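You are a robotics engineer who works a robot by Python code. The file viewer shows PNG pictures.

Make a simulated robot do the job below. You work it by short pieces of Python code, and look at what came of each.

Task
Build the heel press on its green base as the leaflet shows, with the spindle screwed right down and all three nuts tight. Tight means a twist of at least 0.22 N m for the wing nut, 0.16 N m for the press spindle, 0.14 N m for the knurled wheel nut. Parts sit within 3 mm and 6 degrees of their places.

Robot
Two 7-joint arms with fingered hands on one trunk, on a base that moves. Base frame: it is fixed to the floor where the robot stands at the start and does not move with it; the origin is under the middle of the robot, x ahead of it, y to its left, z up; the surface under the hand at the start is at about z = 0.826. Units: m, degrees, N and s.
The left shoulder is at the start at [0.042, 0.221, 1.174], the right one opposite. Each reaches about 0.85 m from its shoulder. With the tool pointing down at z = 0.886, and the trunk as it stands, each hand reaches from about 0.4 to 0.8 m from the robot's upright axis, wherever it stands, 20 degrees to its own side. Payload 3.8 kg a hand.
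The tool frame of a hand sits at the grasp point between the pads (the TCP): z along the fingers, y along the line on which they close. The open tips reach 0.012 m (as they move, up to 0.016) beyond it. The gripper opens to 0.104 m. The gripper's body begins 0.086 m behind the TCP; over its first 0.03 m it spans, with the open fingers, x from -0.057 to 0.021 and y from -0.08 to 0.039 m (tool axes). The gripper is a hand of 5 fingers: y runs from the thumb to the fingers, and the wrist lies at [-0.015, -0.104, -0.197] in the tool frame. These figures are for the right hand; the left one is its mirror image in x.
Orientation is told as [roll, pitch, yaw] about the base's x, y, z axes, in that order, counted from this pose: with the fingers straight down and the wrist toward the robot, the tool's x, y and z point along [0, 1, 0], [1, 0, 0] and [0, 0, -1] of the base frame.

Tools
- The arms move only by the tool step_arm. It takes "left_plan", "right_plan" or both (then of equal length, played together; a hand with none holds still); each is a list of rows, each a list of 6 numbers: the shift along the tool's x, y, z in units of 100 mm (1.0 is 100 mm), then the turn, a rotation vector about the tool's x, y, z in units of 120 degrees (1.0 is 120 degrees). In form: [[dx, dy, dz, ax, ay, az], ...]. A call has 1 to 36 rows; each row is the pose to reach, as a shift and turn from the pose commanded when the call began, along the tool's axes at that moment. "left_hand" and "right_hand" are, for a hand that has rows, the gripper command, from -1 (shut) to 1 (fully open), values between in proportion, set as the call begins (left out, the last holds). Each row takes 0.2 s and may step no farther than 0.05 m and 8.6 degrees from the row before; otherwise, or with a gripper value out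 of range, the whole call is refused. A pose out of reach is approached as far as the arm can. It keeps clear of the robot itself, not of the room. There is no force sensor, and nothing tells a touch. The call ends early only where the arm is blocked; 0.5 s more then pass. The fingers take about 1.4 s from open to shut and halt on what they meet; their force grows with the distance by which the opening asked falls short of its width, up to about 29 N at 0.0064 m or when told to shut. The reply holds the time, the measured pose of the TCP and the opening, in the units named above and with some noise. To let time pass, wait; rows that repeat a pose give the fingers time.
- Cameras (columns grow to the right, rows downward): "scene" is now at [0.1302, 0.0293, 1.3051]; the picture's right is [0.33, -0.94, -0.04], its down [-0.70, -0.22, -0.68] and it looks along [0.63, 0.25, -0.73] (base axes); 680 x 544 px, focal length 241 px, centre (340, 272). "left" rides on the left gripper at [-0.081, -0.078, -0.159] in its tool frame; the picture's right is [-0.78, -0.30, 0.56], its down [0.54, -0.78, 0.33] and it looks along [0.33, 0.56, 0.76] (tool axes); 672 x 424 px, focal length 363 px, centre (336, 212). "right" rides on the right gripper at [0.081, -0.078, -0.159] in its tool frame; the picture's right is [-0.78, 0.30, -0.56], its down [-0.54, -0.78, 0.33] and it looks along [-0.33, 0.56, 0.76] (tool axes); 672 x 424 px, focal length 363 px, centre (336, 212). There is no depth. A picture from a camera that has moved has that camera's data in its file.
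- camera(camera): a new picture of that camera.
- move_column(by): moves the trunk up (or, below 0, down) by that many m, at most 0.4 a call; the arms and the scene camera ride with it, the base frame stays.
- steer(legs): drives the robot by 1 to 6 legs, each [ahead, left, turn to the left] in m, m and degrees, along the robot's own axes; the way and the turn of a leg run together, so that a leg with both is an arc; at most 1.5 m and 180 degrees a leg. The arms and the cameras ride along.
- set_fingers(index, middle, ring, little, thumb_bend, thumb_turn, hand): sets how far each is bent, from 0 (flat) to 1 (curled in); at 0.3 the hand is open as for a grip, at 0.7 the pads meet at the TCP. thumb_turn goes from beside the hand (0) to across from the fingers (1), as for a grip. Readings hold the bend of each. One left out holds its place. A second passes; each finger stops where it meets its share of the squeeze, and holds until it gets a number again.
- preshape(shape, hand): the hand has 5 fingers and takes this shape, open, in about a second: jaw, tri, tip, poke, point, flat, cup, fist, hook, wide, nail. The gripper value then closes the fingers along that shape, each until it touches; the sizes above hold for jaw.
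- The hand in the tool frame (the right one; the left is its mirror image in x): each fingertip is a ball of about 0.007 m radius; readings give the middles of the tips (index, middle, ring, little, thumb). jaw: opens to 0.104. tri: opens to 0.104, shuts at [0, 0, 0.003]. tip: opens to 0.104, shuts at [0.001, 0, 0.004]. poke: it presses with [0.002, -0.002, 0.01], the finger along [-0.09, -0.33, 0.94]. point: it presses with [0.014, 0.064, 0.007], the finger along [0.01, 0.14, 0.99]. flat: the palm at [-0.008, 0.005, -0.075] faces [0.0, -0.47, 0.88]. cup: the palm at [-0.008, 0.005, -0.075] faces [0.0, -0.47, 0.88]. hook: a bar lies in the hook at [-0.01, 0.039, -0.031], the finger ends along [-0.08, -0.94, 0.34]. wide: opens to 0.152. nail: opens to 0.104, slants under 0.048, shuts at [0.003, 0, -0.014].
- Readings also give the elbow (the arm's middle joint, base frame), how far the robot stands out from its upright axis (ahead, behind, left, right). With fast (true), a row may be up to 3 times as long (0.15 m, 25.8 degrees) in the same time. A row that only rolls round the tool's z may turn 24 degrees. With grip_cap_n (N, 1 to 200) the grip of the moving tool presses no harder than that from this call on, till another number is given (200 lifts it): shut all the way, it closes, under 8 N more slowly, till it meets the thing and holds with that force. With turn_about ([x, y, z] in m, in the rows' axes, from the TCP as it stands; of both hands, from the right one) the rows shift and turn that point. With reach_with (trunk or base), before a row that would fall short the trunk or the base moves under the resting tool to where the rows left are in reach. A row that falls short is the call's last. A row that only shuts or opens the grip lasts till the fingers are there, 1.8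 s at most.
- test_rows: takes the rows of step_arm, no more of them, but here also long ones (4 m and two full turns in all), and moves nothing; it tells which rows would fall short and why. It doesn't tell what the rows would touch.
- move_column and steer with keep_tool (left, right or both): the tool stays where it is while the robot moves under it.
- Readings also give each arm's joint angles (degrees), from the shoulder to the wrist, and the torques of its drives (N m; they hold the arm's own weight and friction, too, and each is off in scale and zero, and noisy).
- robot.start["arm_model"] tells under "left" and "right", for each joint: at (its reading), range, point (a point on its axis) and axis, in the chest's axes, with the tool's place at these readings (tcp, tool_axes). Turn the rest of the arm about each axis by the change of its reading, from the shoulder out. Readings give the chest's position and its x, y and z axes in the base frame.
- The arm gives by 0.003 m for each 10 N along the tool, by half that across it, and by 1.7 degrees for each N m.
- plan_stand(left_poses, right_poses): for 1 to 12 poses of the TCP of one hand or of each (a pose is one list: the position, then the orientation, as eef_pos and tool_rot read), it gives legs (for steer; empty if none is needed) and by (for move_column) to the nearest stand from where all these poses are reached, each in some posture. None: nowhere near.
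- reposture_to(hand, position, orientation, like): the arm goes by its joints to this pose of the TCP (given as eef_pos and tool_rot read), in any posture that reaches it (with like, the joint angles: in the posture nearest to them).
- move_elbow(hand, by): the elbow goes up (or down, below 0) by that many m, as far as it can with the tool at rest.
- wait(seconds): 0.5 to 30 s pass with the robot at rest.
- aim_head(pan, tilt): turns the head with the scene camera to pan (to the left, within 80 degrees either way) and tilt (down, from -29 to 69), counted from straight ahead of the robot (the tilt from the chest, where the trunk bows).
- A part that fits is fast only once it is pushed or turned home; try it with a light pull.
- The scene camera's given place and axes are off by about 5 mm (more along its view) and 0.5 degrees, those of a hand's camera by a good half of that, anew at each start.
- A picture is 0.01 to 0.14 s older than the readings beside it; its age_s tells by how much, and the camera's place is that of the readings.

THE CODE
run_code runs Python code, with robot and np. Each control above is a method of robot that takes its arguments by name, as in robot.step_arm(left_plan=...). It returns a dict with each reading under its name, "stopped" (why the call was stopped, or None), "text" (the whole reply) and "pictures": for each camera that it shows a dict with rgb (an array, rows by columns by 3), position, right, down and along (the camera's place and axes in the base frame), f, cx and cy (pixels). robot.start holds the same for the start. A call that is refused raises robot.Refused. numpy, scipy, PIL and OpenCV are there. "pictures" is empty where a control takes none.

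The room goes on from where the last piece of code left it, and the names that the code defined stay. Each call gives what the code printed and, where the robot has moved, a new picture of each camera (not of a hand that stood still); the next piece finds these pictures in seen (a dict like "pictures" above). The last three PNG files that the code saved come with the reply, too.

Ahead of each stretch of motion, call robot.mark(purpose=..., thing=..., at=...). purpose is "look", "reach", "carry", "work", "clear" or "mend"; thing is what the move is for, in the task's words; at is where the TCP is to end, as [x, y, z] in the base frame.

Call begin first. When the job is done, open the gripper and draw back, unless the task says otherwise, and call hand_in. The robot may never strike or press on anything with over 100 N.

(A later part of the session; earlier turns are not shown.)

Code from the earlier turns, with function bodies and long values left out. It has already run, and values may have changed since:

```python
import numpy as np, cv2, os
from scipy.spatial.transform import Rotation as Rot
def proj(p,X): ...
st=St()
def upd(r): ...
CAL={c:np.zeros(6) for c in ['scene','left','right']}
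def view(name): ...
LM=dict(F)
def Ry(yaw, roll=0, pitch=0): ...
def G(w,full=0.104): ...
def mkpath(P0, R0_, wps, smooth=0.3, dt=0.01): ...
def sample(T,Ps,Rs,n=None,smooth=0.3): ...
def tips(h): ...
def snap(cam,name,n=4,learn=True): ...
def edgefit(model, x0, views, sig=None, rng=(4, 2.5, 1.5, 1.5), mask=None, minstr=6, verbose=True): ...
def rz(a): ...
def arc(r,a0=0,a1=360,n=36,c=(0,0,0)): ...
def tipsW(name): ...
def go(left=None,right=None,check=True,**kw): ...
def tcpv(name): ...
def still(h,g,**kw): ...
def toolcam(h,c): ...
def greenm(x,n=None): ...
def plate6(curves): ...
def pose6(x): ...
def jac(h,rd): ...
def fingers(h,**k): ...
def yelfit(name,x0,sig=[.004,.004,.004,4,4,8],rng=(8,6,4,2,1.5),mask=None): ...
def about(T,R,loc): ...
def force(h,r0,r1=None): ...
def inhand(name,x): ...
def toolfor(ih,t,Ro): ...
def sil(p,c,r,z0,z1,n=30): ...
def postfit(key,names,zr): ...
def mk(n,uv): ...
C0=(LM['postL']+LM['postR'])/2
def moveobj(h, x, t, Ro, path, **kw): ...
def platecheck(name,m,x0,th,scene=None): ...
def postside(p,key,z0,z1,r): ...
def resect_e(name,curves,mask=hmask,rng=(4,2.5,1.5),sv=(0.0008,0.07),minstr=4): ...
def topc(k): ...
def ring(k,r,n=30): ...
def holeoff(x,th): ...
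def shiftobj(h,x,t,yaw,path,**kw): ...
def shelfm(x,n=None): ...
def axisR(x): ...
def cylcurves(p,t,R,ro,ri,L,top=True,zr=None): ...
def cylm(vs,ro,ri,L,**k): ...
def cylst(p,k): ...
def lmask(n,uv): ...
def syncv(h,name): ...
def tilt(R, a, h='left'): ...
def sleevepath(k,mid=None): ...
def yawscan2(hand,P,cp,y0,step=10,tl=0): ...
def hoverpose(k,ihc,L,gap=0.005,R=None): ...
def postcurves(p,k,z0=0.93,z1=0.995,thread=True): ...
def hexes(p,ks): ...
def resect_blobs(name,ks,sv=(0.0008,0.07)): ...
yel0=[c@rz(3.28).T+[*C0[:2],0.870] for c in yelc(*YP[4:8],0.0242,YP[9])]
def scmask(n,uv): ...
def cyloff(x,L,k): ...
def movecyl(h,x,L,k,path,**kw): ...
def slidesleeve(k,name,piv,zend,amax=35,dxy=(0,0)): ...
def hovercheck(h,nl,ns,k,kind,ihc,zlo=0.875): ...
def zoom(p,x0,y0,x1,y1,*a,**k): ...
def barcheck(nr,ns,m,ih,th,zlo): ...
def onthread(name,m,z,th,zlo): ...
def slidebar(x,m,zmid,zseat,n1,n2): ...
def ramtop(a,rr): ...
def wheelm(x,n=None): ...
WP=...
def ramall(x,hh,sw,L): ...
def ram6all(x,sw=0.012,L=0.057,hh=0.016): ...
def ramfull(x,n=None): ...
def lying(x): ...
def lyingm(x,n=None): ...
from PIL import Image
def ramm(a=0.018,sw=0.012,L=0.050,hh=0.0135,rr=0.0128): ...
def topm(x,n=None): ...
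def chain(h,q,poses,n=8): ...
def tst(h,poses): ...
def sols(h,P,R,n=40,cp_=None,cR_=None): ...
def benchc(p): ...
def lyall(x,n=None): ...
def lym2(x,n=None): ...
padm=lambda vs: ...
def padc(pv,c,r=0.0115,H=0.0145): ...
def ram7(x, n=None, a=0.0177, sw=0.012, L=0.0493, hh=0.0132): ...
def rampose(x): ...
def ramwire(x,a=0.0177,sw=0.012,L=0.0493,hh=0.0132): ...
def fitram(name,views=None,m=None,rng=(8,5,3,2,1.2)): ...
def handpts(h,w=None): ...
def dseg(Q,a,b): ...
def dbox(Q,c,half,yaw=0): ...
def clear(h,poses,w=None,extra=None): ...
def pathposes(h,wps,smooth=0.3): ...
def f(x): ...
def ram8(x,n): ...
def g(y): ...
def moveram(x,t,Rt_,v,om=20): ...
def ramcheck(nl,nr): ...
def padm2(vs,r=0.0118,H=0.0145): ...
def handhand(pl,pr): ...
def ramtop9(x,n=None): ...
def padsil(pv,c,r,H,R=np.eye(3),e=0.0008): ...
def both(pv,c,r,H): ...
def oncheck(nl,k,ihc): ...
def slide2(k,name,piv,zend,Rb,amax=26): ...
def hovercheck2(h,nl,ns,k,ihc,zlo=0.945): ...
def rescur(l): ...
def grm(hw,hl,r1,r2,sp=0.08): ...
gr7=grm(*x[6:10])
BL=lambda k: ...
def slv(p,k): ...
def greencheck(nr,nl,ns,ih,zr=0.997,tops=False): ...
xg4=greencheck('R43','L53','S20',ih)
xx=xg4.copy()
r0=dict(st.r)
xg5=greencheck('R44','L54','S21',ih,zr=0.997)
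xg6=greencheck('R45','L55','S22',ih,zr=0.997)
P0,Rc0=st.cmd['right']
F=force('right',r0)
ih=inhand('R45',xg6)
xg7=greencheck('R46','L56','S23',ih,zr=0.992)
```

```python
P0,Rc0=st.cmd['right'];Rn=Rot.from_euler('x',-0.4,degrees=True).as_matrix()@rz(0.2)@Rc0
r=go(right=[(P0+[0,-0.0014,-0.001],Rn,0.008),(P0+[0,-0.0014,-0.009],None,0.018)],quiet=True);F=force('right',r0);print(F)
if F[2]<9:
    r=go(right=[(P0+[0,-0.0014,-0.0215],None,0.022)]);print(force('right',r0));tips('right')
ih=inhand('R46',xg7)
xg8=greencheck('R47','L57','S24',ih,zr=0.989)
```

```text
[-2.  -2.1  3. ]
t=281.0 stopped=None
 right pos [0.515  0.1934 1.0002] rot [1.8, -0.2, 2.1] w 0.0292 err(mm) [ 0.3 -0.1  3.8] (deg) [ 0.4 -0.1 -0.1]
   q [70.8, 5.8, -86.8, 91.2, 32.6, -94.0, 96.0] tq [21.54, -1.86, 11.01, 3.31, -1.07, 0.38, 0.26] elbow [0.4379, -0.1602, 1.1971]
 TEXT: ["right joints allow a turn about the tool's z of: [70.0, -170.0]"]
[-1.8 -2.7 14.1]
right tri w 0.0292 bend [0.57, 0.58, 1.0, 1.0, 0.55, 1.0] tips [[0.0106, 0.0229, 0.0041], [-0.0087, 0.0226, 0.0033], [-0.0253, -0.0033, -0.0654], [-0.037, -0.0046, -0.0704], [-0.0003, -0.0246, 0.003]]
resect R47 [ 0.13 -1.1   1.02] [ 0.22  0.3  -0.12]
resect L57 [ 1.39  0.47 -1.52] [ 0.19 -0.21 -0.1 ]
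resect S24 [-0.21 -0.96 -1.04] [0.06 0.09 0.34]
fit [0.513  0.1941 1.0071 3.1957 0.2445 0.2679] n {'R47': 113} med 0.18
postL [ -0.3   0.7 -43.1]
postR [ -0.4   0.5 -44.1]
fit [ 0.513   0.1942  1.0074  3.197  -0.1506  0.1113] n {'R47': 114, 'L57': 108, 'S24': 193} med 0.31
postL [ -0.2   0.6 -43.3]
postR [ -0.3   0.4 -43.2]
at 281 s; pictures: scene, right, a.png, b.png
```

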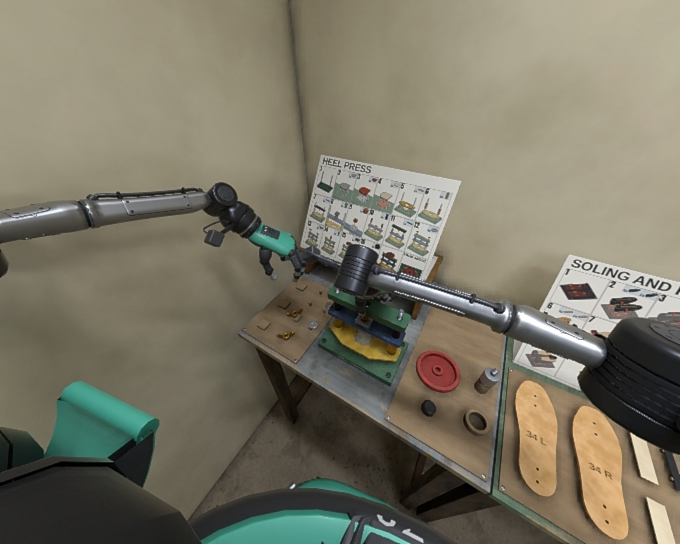

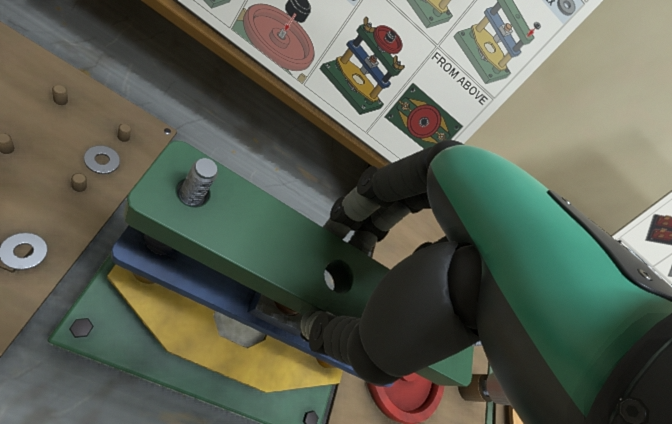

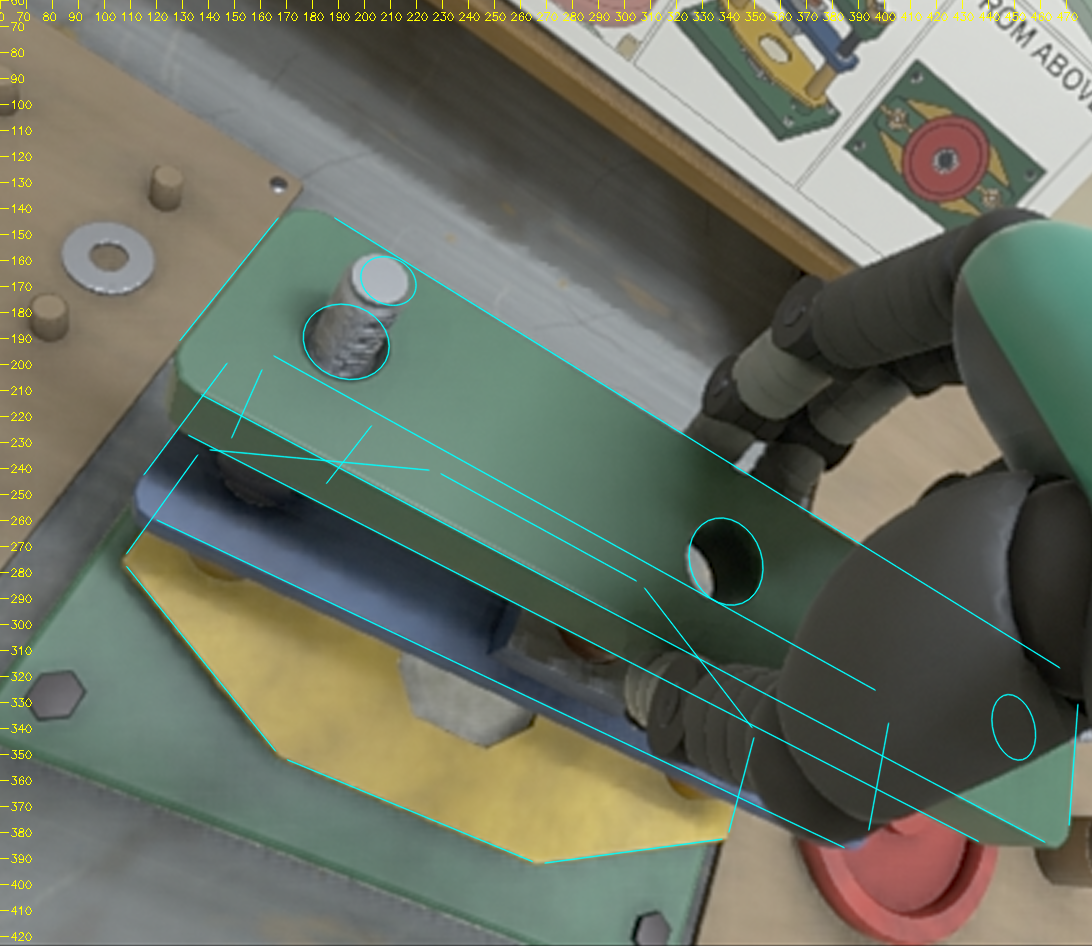

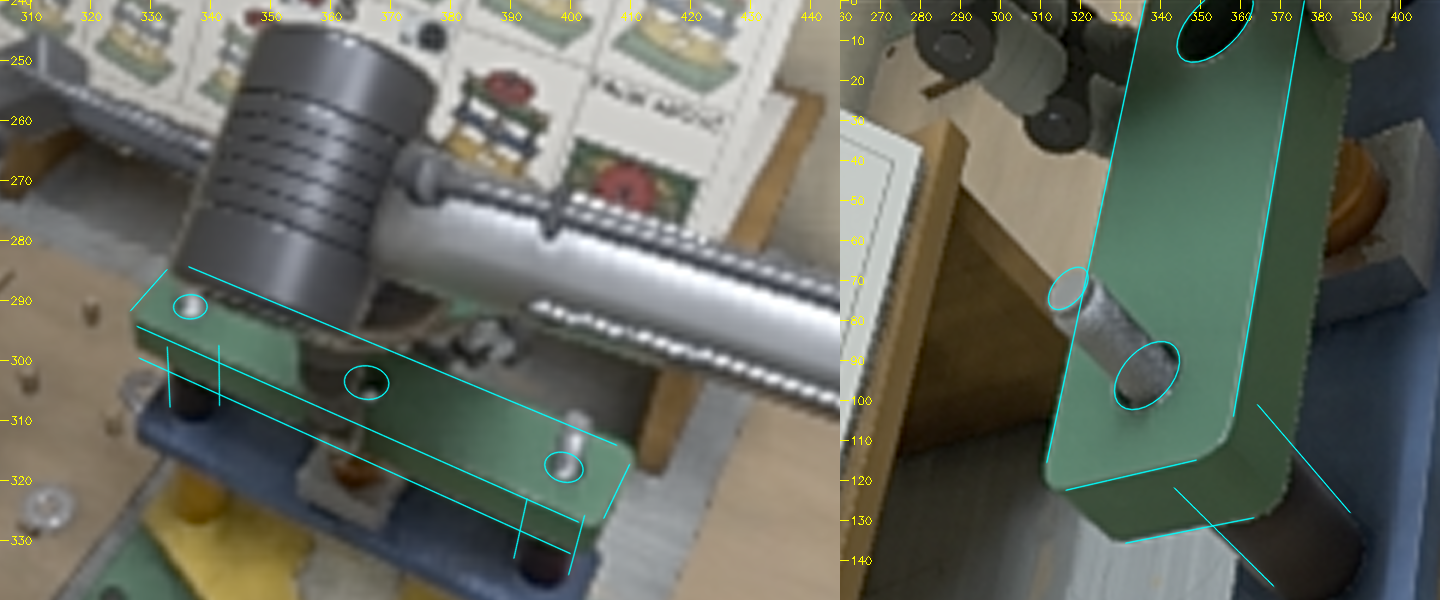

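```python
GREEN=xg8.copy();GREEN[4:]=0;GREEN[2]=1.0068;green0=gr7(GREEN)
st.obs['green']=lambda Q:dbox(Q,np.array([0.513,0.194,0.9968]),np.array([0.02,0.1,0.01]),3.25)
st.obs['yellow']=lambda Q:dbox(Q,np.array([0.513,0.194,0.866]),np.array([0.02,0.1,0.004]),3.25)
st.obs['base']=lambda Q:dbox(Q,np.array([0.513,0.194,0.834]),np.array([0.061,0.108,0.01]),3.25)
robot.mark(purpose='clear',thing='green bar',at=[0.515,0.19,1.07])
r=go(right=[(st.cmd['right'][0]+[0,0,0.003],None,0.03)],gr=G(0.05),hold=3,quiet=True);tips('right')
Q0=st.cmd['right'][0];RSP=tilt(Ry(85),6,'right');PSP=np.array([0.58,-0.10,1.09])
wr=[(Q0+[0,0,0.03],None,0.08),([0.518,0.185,1.07],None,0.14),([0.555,0.02,1.10],Ry(45),0.2,45),(PSP,RSP,0.16,45)]
W1=np.array([0.4851,0.3485,0.837]);RW=Ry(-78)
wl=[([0.478,0.375,0.93],RW,0.08),(W1+[-0.001,0.004,0.04],None,0.08),(W1+[0,0,0.024],None,0.05)]
pl=pathposes('left',wl);pr=pathposes('right',wr);n=max(len(pl),len(pr));print(len(pl),len(pr))
pl=sample(*mkpath(*st.cmd['left'],wl),n=n);pr=sample(*mkpath(*st.cmd['right'],wr),n=n)
clear('left',pl+[(W1+[0,0,0.003],RW)]);clear('right',pr);handhand(pl,pr)
print(proj(toolcam('right',CAL['right']),(np.array([LM['postR'],LM['postL']])-PSP)@RSP))
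go(left=wl,right=wr,test=True);
```

```text
right tri w 0.0503 bend [0.5, 0.51, 0.95, 0.96, 0.51, 1.0] tips [[0.0091, 0.0322, 0.0046], [-0.0099, 0.0329, 0.0039], [-0.0257, -0.0072, -0.0555], [-0.0368, -0.0084, -0.0625], [0.0002, -0.0333, 0.0028]]
13 15
left clear mm (row,pt) {'postL': (22, 14, 9), 'postR': (180, 14, 3), 'blue': (8, 12, 3), 'shelf': (114, 14, 18), 'leaflet': (91, 14, 18), 'green': (22, 12, 5), 'yellow': (8, 15, 2), 'base': (9, 15, 1)}
right clear mm (row,pt) {'postL': (66, 0, 0), 'postR': (25, 0, 17), 'blue': (53, 0, 20), 'shelf': (129, 0, 0), 'leaflet': (126, 0, 0), 'green': (3, 0, 20), 'yellow': (123, 0, 20), 'base': (149, 0, 20)}
hand-hand [ 84.  92. 110. 137. 172. 201. 228. 256. 283. 306. 326. 346. 368. 389.
 397.]
[[300.36069058  54.03097349]
 [332.29139874 -31.86151545]]
every row is in reach
left fingertips at the last pose, as now bent (base frame): [[0.481, 0.322, 0.857], [0.498, 0.325, 0.857], [0.507, 0.361, 0.916], [0.518, 0.365, 0.923], [0.479, 0.376, 0.858]]
right fingertips at the last pose, as now bent (base frame): [[0.573, -0.067, 1.087], [0.591, -0.069, 1.085], [0.61, -0.11, 1.143], [0.621, -0.112, 1.148], [0.577, -0.133, 1.087]]
at 283 s; pictures: scene, right
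```

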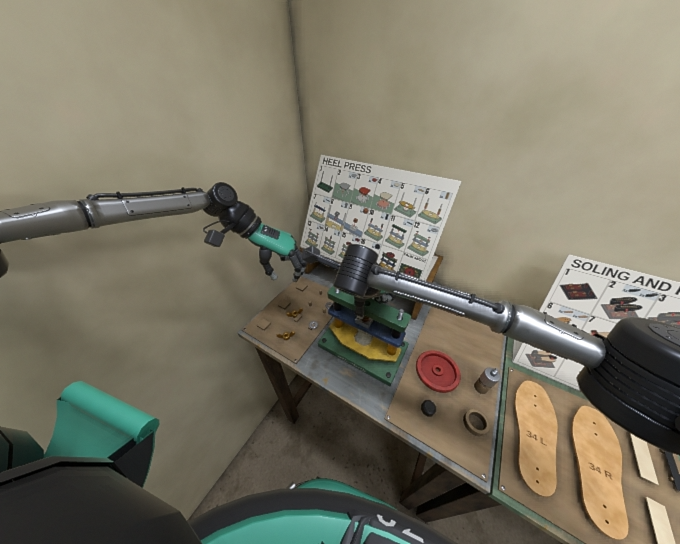

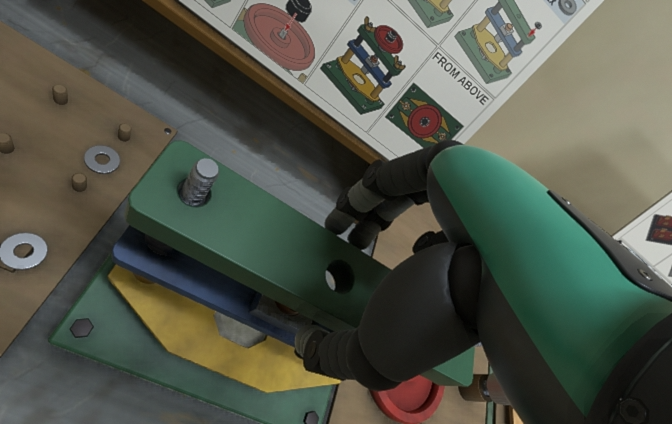

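```python
RSP=Rot.from_euler('x',18,degrees=True).as_matrix()@tilt(Ry(80),6,'right');PSP=np.array([0.575,-0.09,1.09])
print(proj(toolcam('right',CAL['right']),(np.array([LM['postR'],LM['postL']])-PSP)@RSP))
wr=[(Q0+[0,0,0.03],None,0.08),([0.518,0.185,1.07],None,0.14),([0.55,0.03,1.10],Ry(40),0.2,42),(PSP,RSP,0.16,42)]
robot.mark(purpose='reach',thing='washer',at=[0.4851,0.3485,0.84])
r=go(left=wl,right=wr,gl=G(0.036));tips('left')
l=snap('left','L58')
def washm(x,n=None,ro=0.013,ri=0.0054):
    R=axisR(x) if len(x)>3 else np.eye(3)
    return [arc(ro,n=48)@R.T+x[:3],arc(ri,n=24)@R.T+x[:3]]
xw=edgefit(washm,W1,{'L58':l},sig=[.003,.003,.0015],rng=(6,4,2,1.2),mask=lmask)
print(np.round((tipsW('L58')[[0,1,4]]-xw)*1000,1),np.round(tcpv('L58')[0]-st.cmd['left'][0],4))
zoom(l,290,215,440,375,5,'a.png',gamma=0.6,marks=washm(xw))
```

```text
[[254.44584516 119.78627365]
 [267.82231332  54.0938908 ]]
t=286.7 stopped=None
 left pos [0.4845 0.349  0.8624] rot [-0.2, -0.1, -77.8] w 0.0364 err(mm) [-0.6  0.5  1.4] (deg) [-0.1  0.2  0.2]
   q [75.5, 49.6, -108.9, 67.4, 136.9, -55.4, -99.2] tq [15.15, 3.04, 6.7, -0.49, 0.67, -0.05, 0.13] elbow [0.1963, 0.4432, 1.2311]
 right pos [ 0.5765 -0.0905  1.0901] rot [9.3, -18.1, 79.5] w 0.0502 err(mm) [ 1.5 -0.5  0.1] (deg) [ 0.4 -0.   0. ]
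   q [59.2, 72.0, -62.4, 104.0, 126.0, -53.0, -49.7] tq [16.15, 3.44, 12.0, 1.66, 1.14, 0.72, 0.18] elbow [0.3393, -0.4656, 1.252]
 TEXT: ["left joints allow a turn about the tool's z of: [100.0, -50.0]", "right joints allow a turn about the tool's z of: [190.0, -140.0]"]
left tri w 0.0364 bend [0.56, 0.56, 0.95, 0.96, 0.56, 1.0] tips [[-0.009, 0.0248, 0.0048], [0.0078, 0.0249, 0.0035], [0.0244, -0.0063, -0.0543], [0.0358, -0.0087, -0.0611], [-0.0002, -0.0254, 0.0034]]
fit [0.4857 0.3512 0.8366] n {'L58': 62} med 0.08
[[ -5.1 -27.9  19.6]
 [ 11.3 -24.5  20.9]
 [ -7.   23.   20.9]] [-0.0009  0.0009 -0.    ]
at 287 s; pictures: scene, right, left, a.png
```

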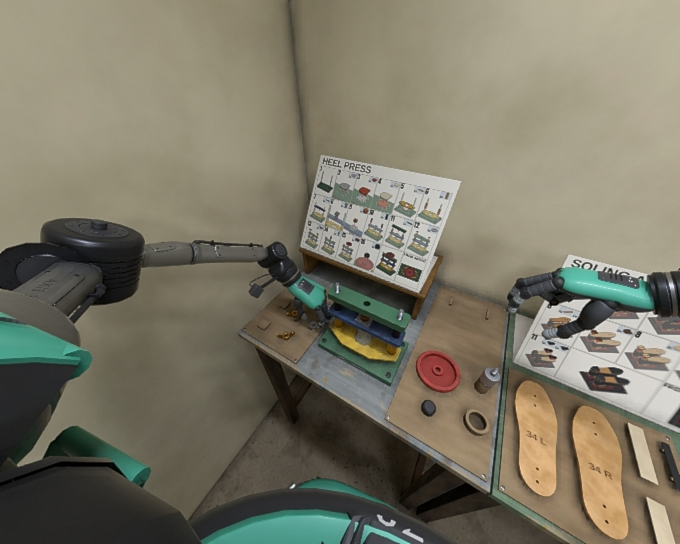

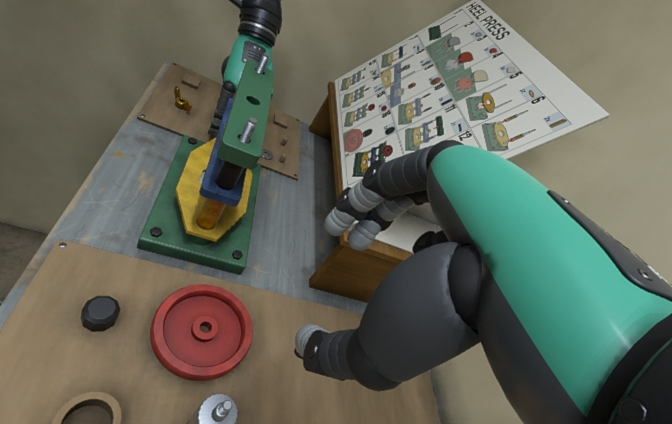

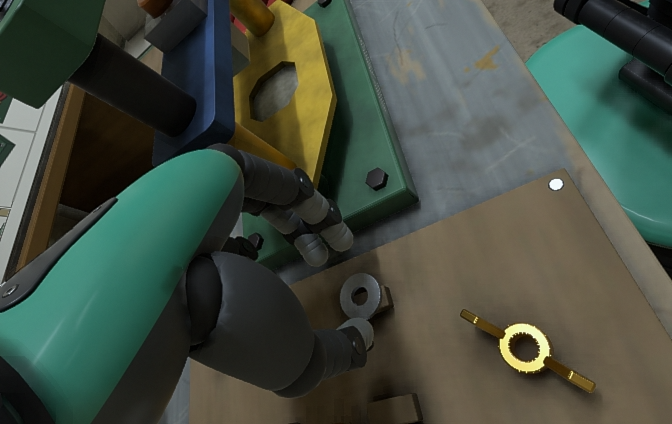

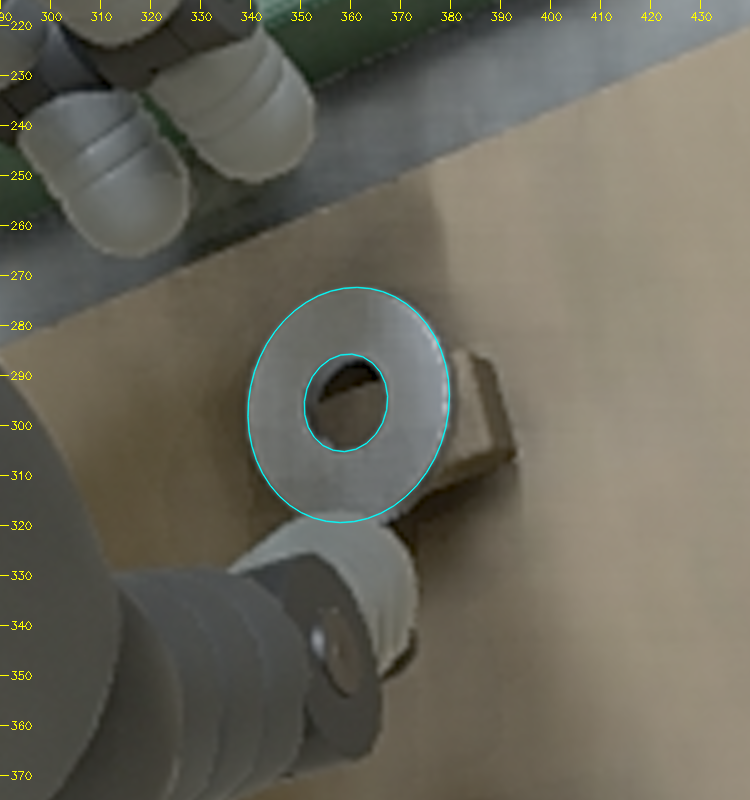

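```python
P0=st.cmd['left'][0];r0=dict(st.r)
r=go(left=[(P0+[0.0016,0.0012,-0.012],None,0.04),(P0+[0.0016,0.0012,-0.0208],None,0.02)]);print(force('left',r0))
l=snap('left','L59')
xw=edgefit(washm,xw,{'L59':l},sig=[.003,.003,.001],rng=(6,4,2,1.2),mask=lmask)
print(np.round((tipsW('L59')[[0,1,4]]-xw)*1000,1),np.round(tcpv('L59')[0]-st.cmd['left'][0],4))
zoom(l,280,215,420,365,5,'a.png',gamma=0.6,marks=washm(xw))
```

```text
t=288.1 stopped=None
 left pos [0.4863 0.3499 0.8405] rot [-0.2, -0.1, -77.8] w 0.0364 err(mm) [-0.4  0.2  0.3] (deg) [-0.1  0.2  0.2]
   q [72.3, 47.1, -107.5, 62.9, 137.7, -55.5, -101.8] tq [14.17, 2.42, 6.91, -1.38, 0.69, -0.3, 0.07] elbow [0.2043, 0.4381, 1.2173]
 TEXT: ["left joints allow a turn about the tool's z of: [90.0, -50.0]"]
[0.5 0.  0.4]
fit [0.4864 0.3496 0.8379] n {'L59': 68} med 0.13
[[ -3.2 -26.3  -0.8]
 [ 13.3 -22.9   0.4]
 [ -5.2  24.6   0.4]] [ 0.0001 -0.0002  0.0016]
at 288 s; pictures: scene, left, a.png
```

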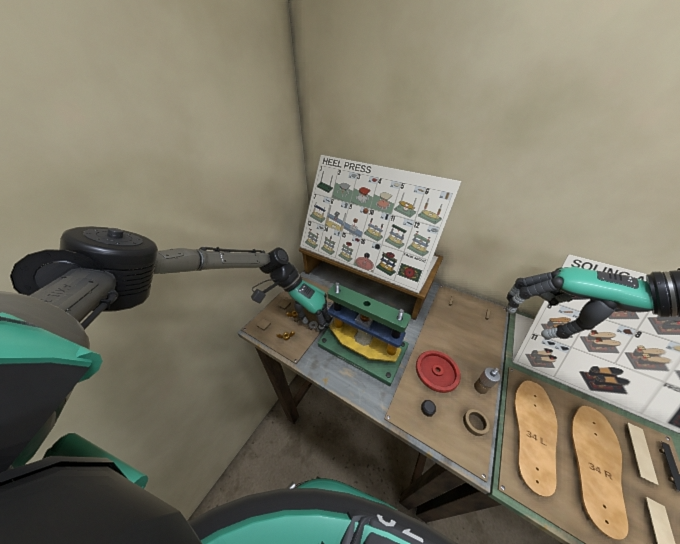

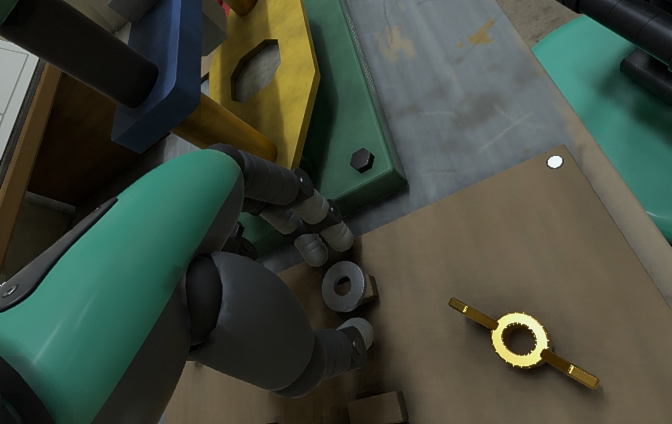

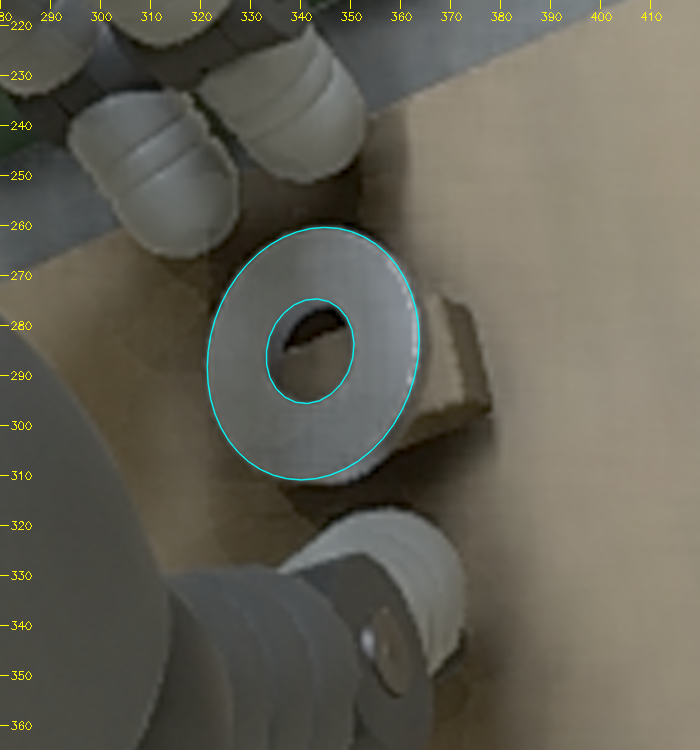

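```python
r=go(left=[(st.cmd['left'][0]-[0,0,0.0014],None,0.02)],gl=-1,grip_cap_n=4,hold=5,quiet=True);tips('left')
l=snap('left','L60');xw=edgefit(washm,[*xw,0,0],{'L60':l},sig=[.003,.003,.001,4,4],rng=(5,3,2,1.2),mask=lmask)
print(np.round((tipsW('L60')[[0,1,4]]-xw[:3])*1000,1));zoom(l,280,215,420,365,5,'a.png',gamma=0.6,marks=washm(xw))
```

```text
left tri w 0.0201 bend [0.63, 0.62, 0.99, 1.0, 0.62, 1.0] tips [[-0.0087, 0.0151, 0.0035], [0.0086, 0.0177, 0.0041], [0.0249, -0.0062, -0.0604], [0.0363, -0.0071, -0.067], [0.0001, -0.0172, 0.0038]]
fit [ 0.4876  0.3507  0.8381  1.9265 -0.2795] n {'L60': 43} med 0.11
[[ -6.3 -17.1  -1. ]
 [ 11.2 -16.   -1.7]
 [ -4.5  16.3  -1.4]]
at 291 s; pictures: scene, left, a.png
```

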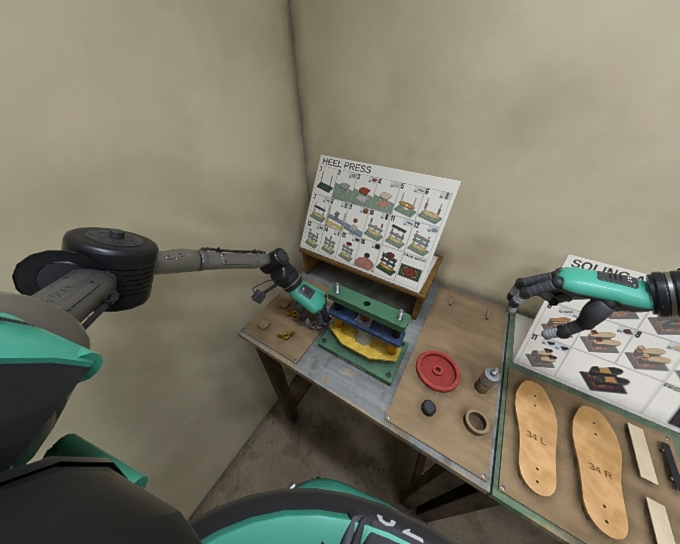

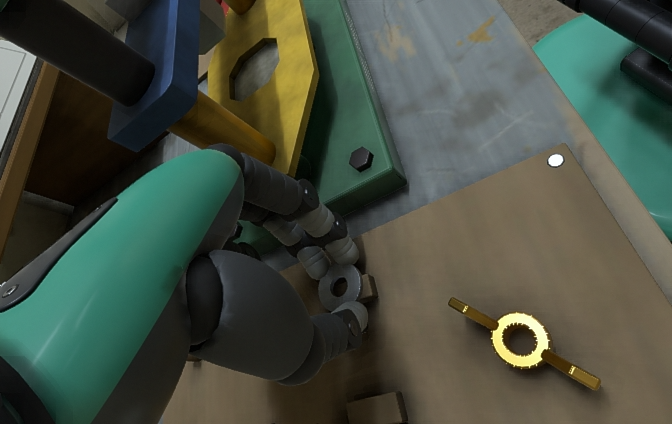

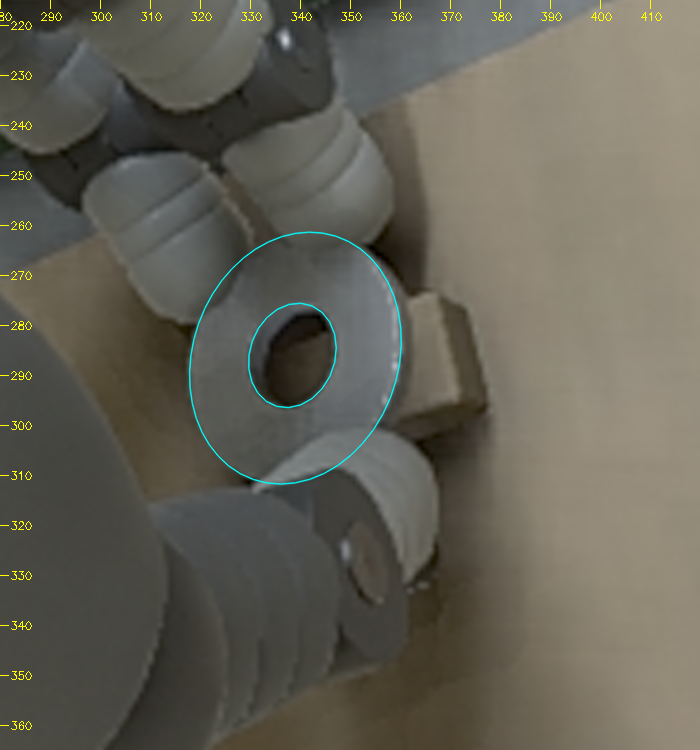

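```python
Pt,Rt=tcpv('L60');ihw=Rt.T@(xw[:3]-Pt);print(ihw)
RW2=Ry(-45);Ph=LM['postR']+[0,0,0.003+0.005]-RW2@ihw;P0=st.cmd['left'][0]
robot.mark(purpose='carry',thing='washer',at=[0.518,0.114,1.02])
wl=[(P0+[0,0.001,0.015],None,0.04),([0.474,0.368,0.92],None,0.14),([0.462,0.345,1.045],Ry(-62),0.18),([0.475,0.25,1.075],RW2,0.18),(Ph+[-0.006,0.02,0.016],None,0.16),(Ph,None,0.05)]
pl=pathposes('left',wl);clear('left',pl);handhand(pl,[st.cmd['right']]*len(pl))
r=go(left=wl);tips('left')
def gcur(p,k): 
    o='postR' if k=='postL' else 'postL'
    return [green0[i] for i in (0,1,2,3,6)]+sil(p,LM[k],0.0048,1.009,1.024,8)
def washcheck(nl,nr,k,ihw):
    l=snap('left',nl);p=snap('right',nr);Pt,Rt=tcpv(nl);c=Pt+Rt@ihw
    def occ(n,uv): 
        v=view(n);u=proj(v,c);rr=0.016*v['f']/((c-v['position'])@v['along'])
        return lmask(n,uv)&(np.linalg.norm(uv-u,axis=1)>rr*1.15)
    l=resect_e(nl,gcur(l,k)+yel0[:8]+wheelm(WP),mask=occ,sv=(0.003,0.25),rng=(6,4,2.5,1.5))
    p=resect_e(nr,[green0[i] for i in (0,1,3,6,7)]+yel0[:8]+wheelm(WP),mask=lmask,sv=(0.003,0.4),rng=(5,3,2,1.5))
    Pt,Rt=tcpv(nl);st.Ptrue['left']=Pt
    x=edgefit(washm,[*(Pt+Rt@ihw),0,0],{nl:l},sig=[.003,.003,.001,4,4],rng=(5,3,2,1.2),mask=lmask);print('washer-post',np.round((x[:3]-LM[k])*1000,1),Rt.T@(x[:3]-Pt))
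    u=proj(p,LM[k]).astype(int)
    a=zoom(l,290,230,420,350,6,gamma=0.6,marks=washm(x)+[topc(k)]+gcur(l,k));b=zoom(p,u[0]-40,u[1]-45,u[0]+40,u[1]+35,9,gamma=0.7,marks=washm(x)+[topc(k)])
    Image.fromarray(np.hstack([a,b])).save('a.png');return x
xw=washcheck('L61','R48','postR',ihw)
```

```text
[ 0.00103375 -0.00032412  0.00242536]
left clear mm (row,pt) {'postL': (27, 10, 6), 'postR': (3, 16, 0), 'blue': (12, 1, 4), 'shelf': (112, 1, 18), 'leaflet': (93, 0, 19), 'green': (22, 18, 20), 'yellow': (20, 0, 2), 'base': (21, 0, 1)}
hand-hand [400. 398. 396. 395. 395. 386. 376. 368. 353. 323. 290. 258. 227. 196.
 165. 144. 136. 128. 126.]
t=294.8 stopped=None
 left pos [0.5172 0.1126 1.0423] rot [-0.3, 0.0, -44.9] w 0.0195 err(mm) [-0.1 -0.2  1. ] (deg) [-0.2  0.2  0.1]
   q [104.4, 41.2, -115.2, 110.6, 87.0, -34.8, 11.2] tq [13.71, 0.25, 8.89, -1.24, -0.08, 0.76, 0.05] elbow [0.2391, 0.4236, 1.3408]
 TEXT: ["left joints allow a turn about the tool's z of: [170.0, -160.0]"]
left tri w 0.0195 bend [0.65, 0.63, 0.99, 1.0, 0.62, 1.0] tips [[-0.0096, 0.0147, 0.0026], [0.0086, 0.0177, 0.0041], [0.0251, -0.0061, -0.063], [0.0363, -0.0071, -0.067], [-0.0005, -0.0171, 0.0027]]
resect L61 [ 1.33  0.49 -1.27] [ 0.36 -0.11  0.42]
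resect R48 [ 0.24 -0.56  0.19] [0.12 0.04 0.2 ]
fit [ 0.5172  0.113   1.0389 -3.827   0.7532] n {'L61': 40} med 0.15
washer-post [-0.6 -0.8  8.1] [ 0.00144942 -0.00100027  0.00291407]
at 295 s; pictures: scene, left, a.png
```

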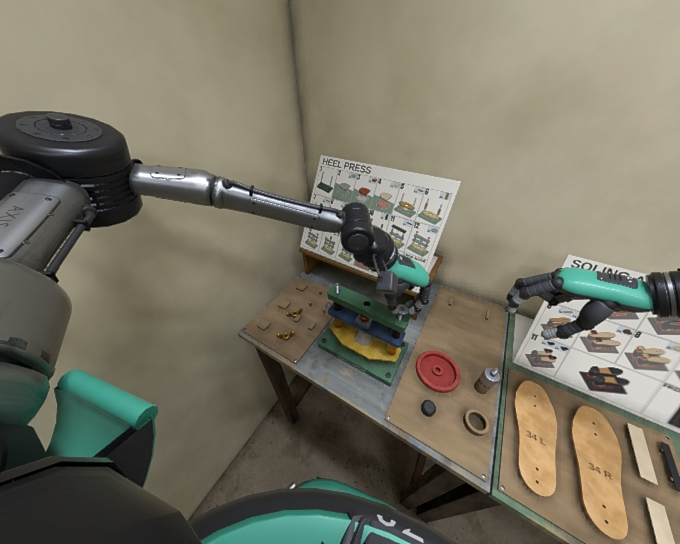

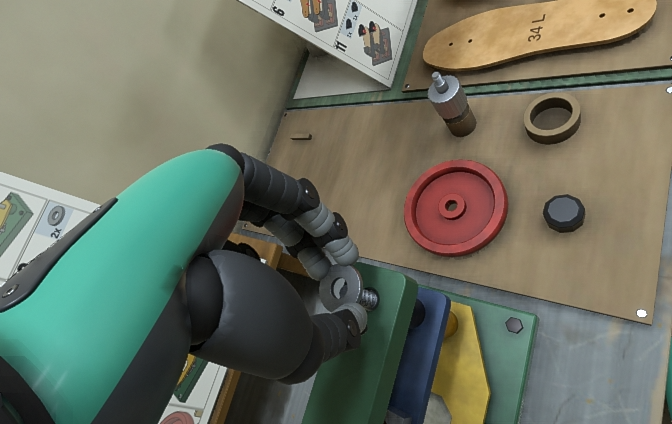

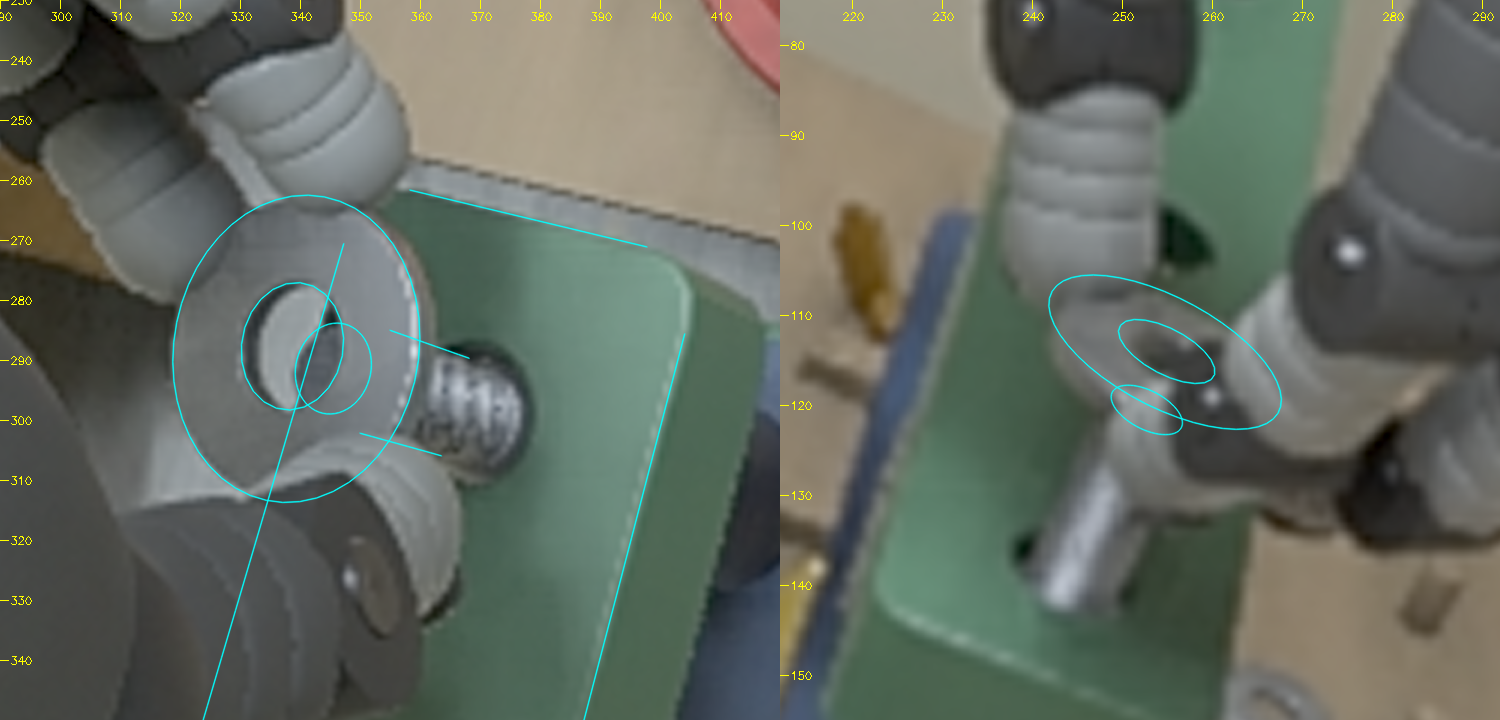

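```python
P0=st.cmd['left'][0];d=LM['postR']-xw[:3];r0=dict(st.r)
r=go(left=[(P0+[d[0],d[1],-0.003],None,0.012),(P0+[d[0],d[1],d[2]-0.002],None,0.015)]);print(force('left',r0))
l=snap('left','L62')
def ontip(name,k,ihw,rr=0.004):
    l=view(name);Pt,Rt=tcpv(name)
    x=edgefit(washm,[*(Pt+Rt@ihw),0,0],{name:l},sig=[.003,.003,.001,4,4],rng=(5,3,2,1.2),mask=lmask)
    y=edgefit(lambda y,n:[arc(rr,c=y,n=40)],LM[k],{name:l},sig=[.002,.002,.0007],rng=(4,2,1.2),mask=lmask)
    print('washer-post',np.round((x[:3]-y)*1000,1));zoom(l,290,230,420,350,7,'a.png',gamma=0.6,marks=washm(x)+[arc(rr,c=y)]);return x,y
xw,yp=ontip('L62','postR',ihw)
```

```text
t=296.2 stopped=None
 left pos [0.5161 0.1138 1.032 ] rot [-0.3, 0.0, -44.9] w 0.0197 err(mm) [-1.8  0.2  0.8] (deg) [-0.2  0.2  0.1]
   q [103.3, 41.1, -115.6, 110.1, 85.9, -33.9, 11.2] tq [13.79, -0.22, 8.37, -1.1, -0.14, 0.84, 0.1] elbow [0.238, 0.4217, 1.3376]
 TEXT: ["left joints allow a turn about the tool's z of: [170.0, -160.0]"]
[-0.5  0.8  0.9]
fit [ 0.5179  0.1153  1.0292 -3.6252  2.2367] n {'L62': 38} med 0.19
fit [0.5183 0.1149 1.0306] n {'L62': 38} med 0.17
washer-post [-0.4  0.3 -1.3]
at 296 s; pictures: scene, left, a.png
```

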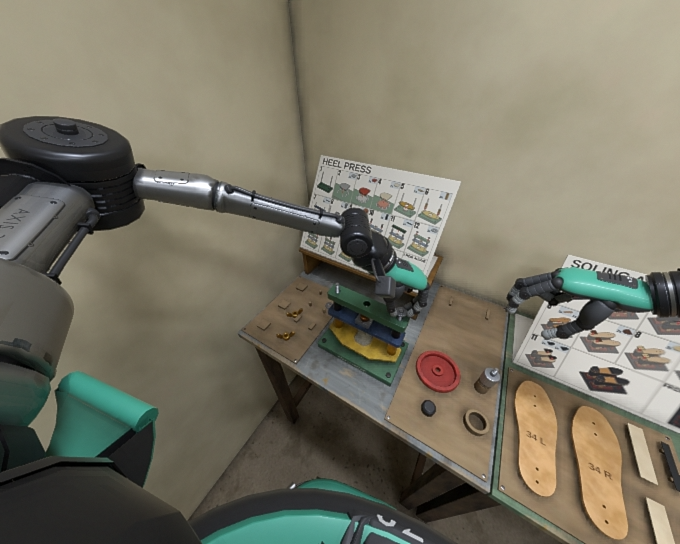

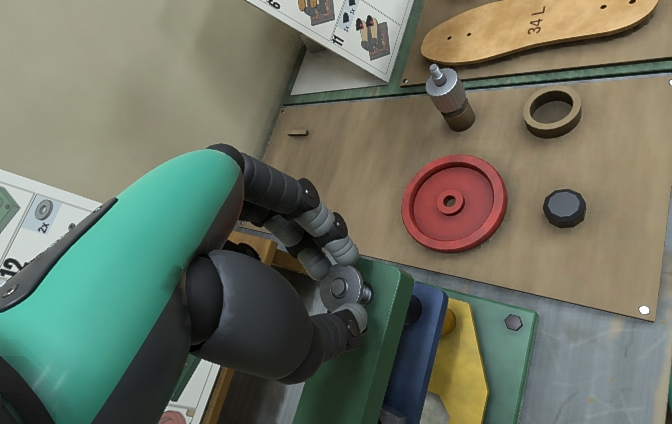

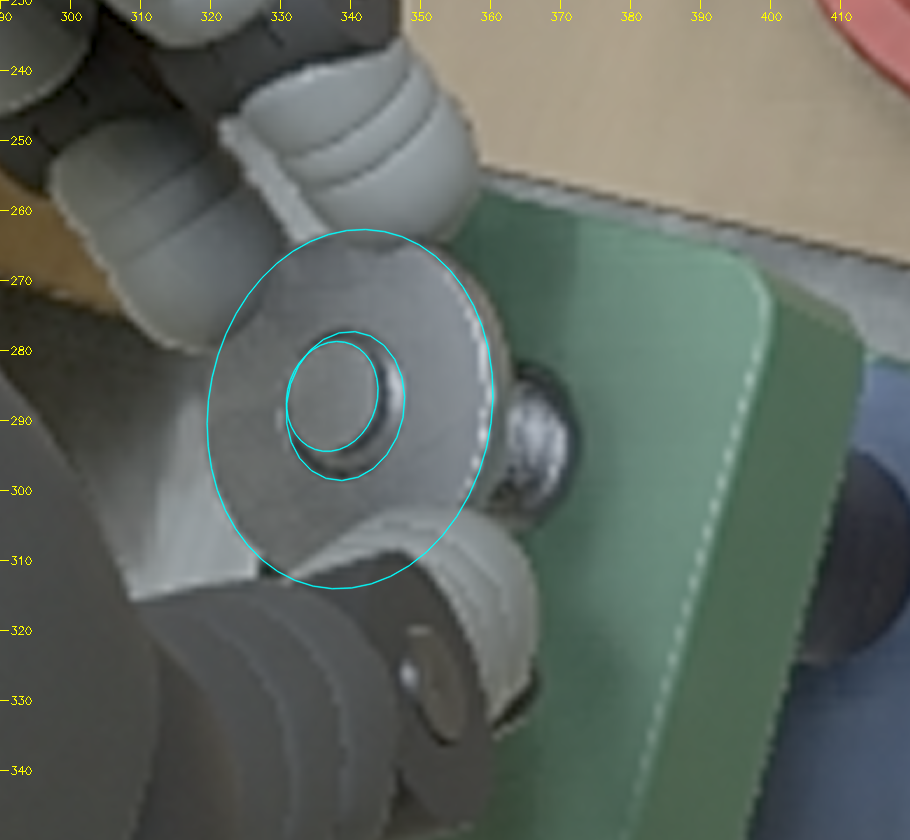

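```python
P0=st.cmd['left'][0];r0=dict(st.r)
r=go(left=[(P0+[0.0003,-0.0002,-0.0105],None,0.02)],quiet=True);print(force('left',r0))
robot.mark(purpose='clear',thing='washer',at=[0.518,0.114,1.06])
r=still('left',G(0.036),quiet=True)
l=snap('left','L63');zoom(l,290,230,420,350,7,'a.png',gamma=0.6)
```

```text
[ 1.9 -1.7 -2.8]
at 299 s; pictures: scene, left, a.png
```

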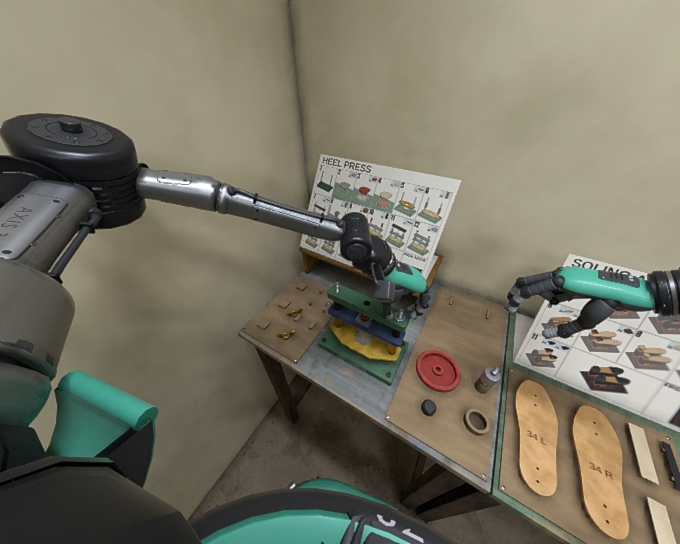

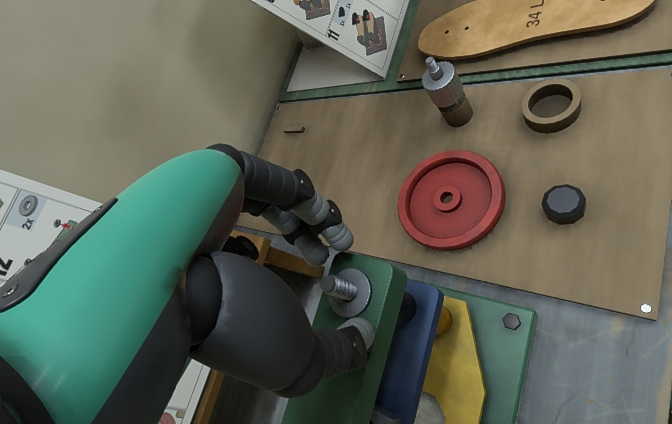

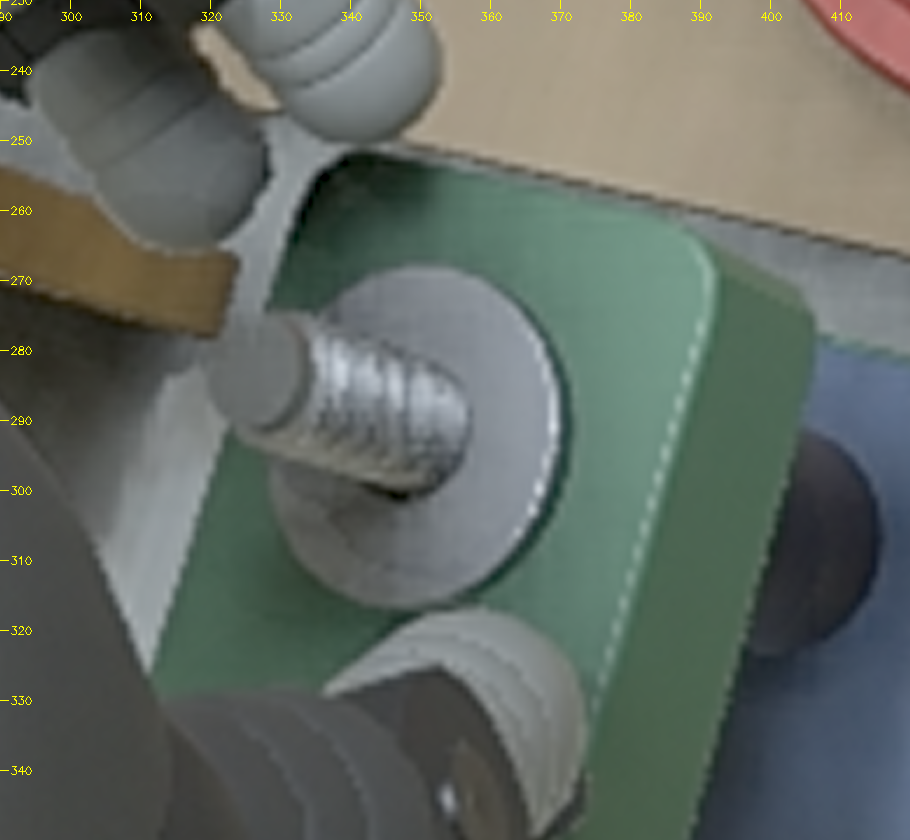

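```python
W2=LM['washer2'].copy();RW=Ry(-87);P0=st.cmd['left'][0]
robot.mark(purpose='reach',thing='washer',at=[0.578,0.3575,0.83])
wl=[(P0+[0,0,0.03],None,0.08),([0.53,0.16,1.07],None,0.15),([0.565,0.32,1.065],Ry(-75),0.2),([0.575,0.37,0.99],RW,0.16),([0.577,0.364,0.91],None,0.14)]
pl=pathposes('left',wl);clear('left',pl);clear('left',pl[-1:],w=0.104)
r=go(left=wl)
r=upd(robot.preshape(shape='nail',hand='left'));print(r['text'][:1200]);tips('left')
```

```text
left clear mm (row,pt) {'postL': (33, 6, 20), 'postR': (11, 0, 20), 'blue': (43, 14, 2), 'shelf': (27, 14, 16), 'leaflet': (23, 14, 16), 'green': (7, 0, 20), 'yellow': (63, 14, 0), 'base': (63, 14, 0)}
left clear mm (row,pt) {'postL': (52, 0, 2), 'postR': (175, 0, 2), 'blue': (34, 0, 2), 'shelf': (27, 0, 16), 'leaflet': (23, 0, 16), 'green': (41, 0, 3), 'yellow': (50, 0, 0), 'base': (55, 0, 0)}
t=302.3 stopped=None
 left pos [0.5743 0.3632 0.9114] rot [0.0, 0.0, -86.9] w 0.0358 err(mm) [-2.7 -0.8  1.4] (deg) [0.  0.  0.1]
   q [73.7, 18.3, -95.6, 12.2, 132.3, -85.7, -115.3] tq [19.15, 1.39, 2.74, -0.92, 0.79, -0.27, 0.08] elbow [0.3016, 0.3303, 1.2083]
 TEXT: ["left joints allow a turn about the tool's z of: [0.0, -60.0]"]
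t: 303.2
left_eef_pos: [0.5748, 0.363, 0.9117]
left_tool_rot: [-0.1, 0.0, -86.9]
left_width: 0.1019
left_shape: nail
left_bend: [0.31, 0.91, 0.95, 0.96, 0.3, 0.97]
left_fingertips: [[-0.0011, 0.0564, 0.0036], [0.0086, -0.0039, -0.0443], [0.0248, -0.0073, -0.0548], [0.0353, -0.0082, -0.0622], [0.0007, -0.059, 0.0015]]
left_joint angles: [73.8, 18.3, -95.6, 12.3, 132.3, -85.7, -115.2]
left_joint torques: [18.42, 1.5, 2.7, -1.5, 0.76, -0.33, 0.08]
left_elbow: [0.3007, 0.3303, 1.2119]
right_eef_pos: [0.5774, -0.0901, 1.0894]
right_tool_rot: [9.2, -17.9, 79.6]
right_width: 0.0502
right_shape: tri
right_bend: [0.5, 0.51, 0.95, 0.96, 0.51, 1.0]
right_fingertips: [[0.0091, 0.0322, 0.0046], [-0.0084, 0.0318, 0.0046], [-0.0257, -0.0072, -0.0555], [-0.0368, -0.0084, -0.0625], [0.0002, -0.0333, 0.0028]]
right_joint angles: [60.0, 72.1, -63.3, 104.1, 126.2, -52.9, -49.7]
right_joint torques: [17.43, 3.45, 11.78, 1.87, 1.09, 0.77, 0.15]
right_elbow: [0.3389, -0.4656, 1.2474]
trunk travel left (down, up): [-0.37, 0.086]
robot x, y, heading: [0.0967, -0.0199, 14.9]
stands out: [0.645, 0.392, 0.405, 0.561]
chest position: [0.0734, -0.0266, 1.3001]
chest axes: [[0.9667, 0.2552, -0.0213], [-0.2552, 0
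left nail w 0.1019 bend [0.31, 0.91, 0.95, 0.96, 0.3, 0.97] tips [[-0.0011, 0.0564, 0.0036], [0.0086, -0.0039, -0.0443], [0.0248, -0.0073, -0.0548], [0.0353, -0.0082, -0.0622], [0.0007, -0.059, 0.0015]]
at 303 s; pictures: scene, left
```

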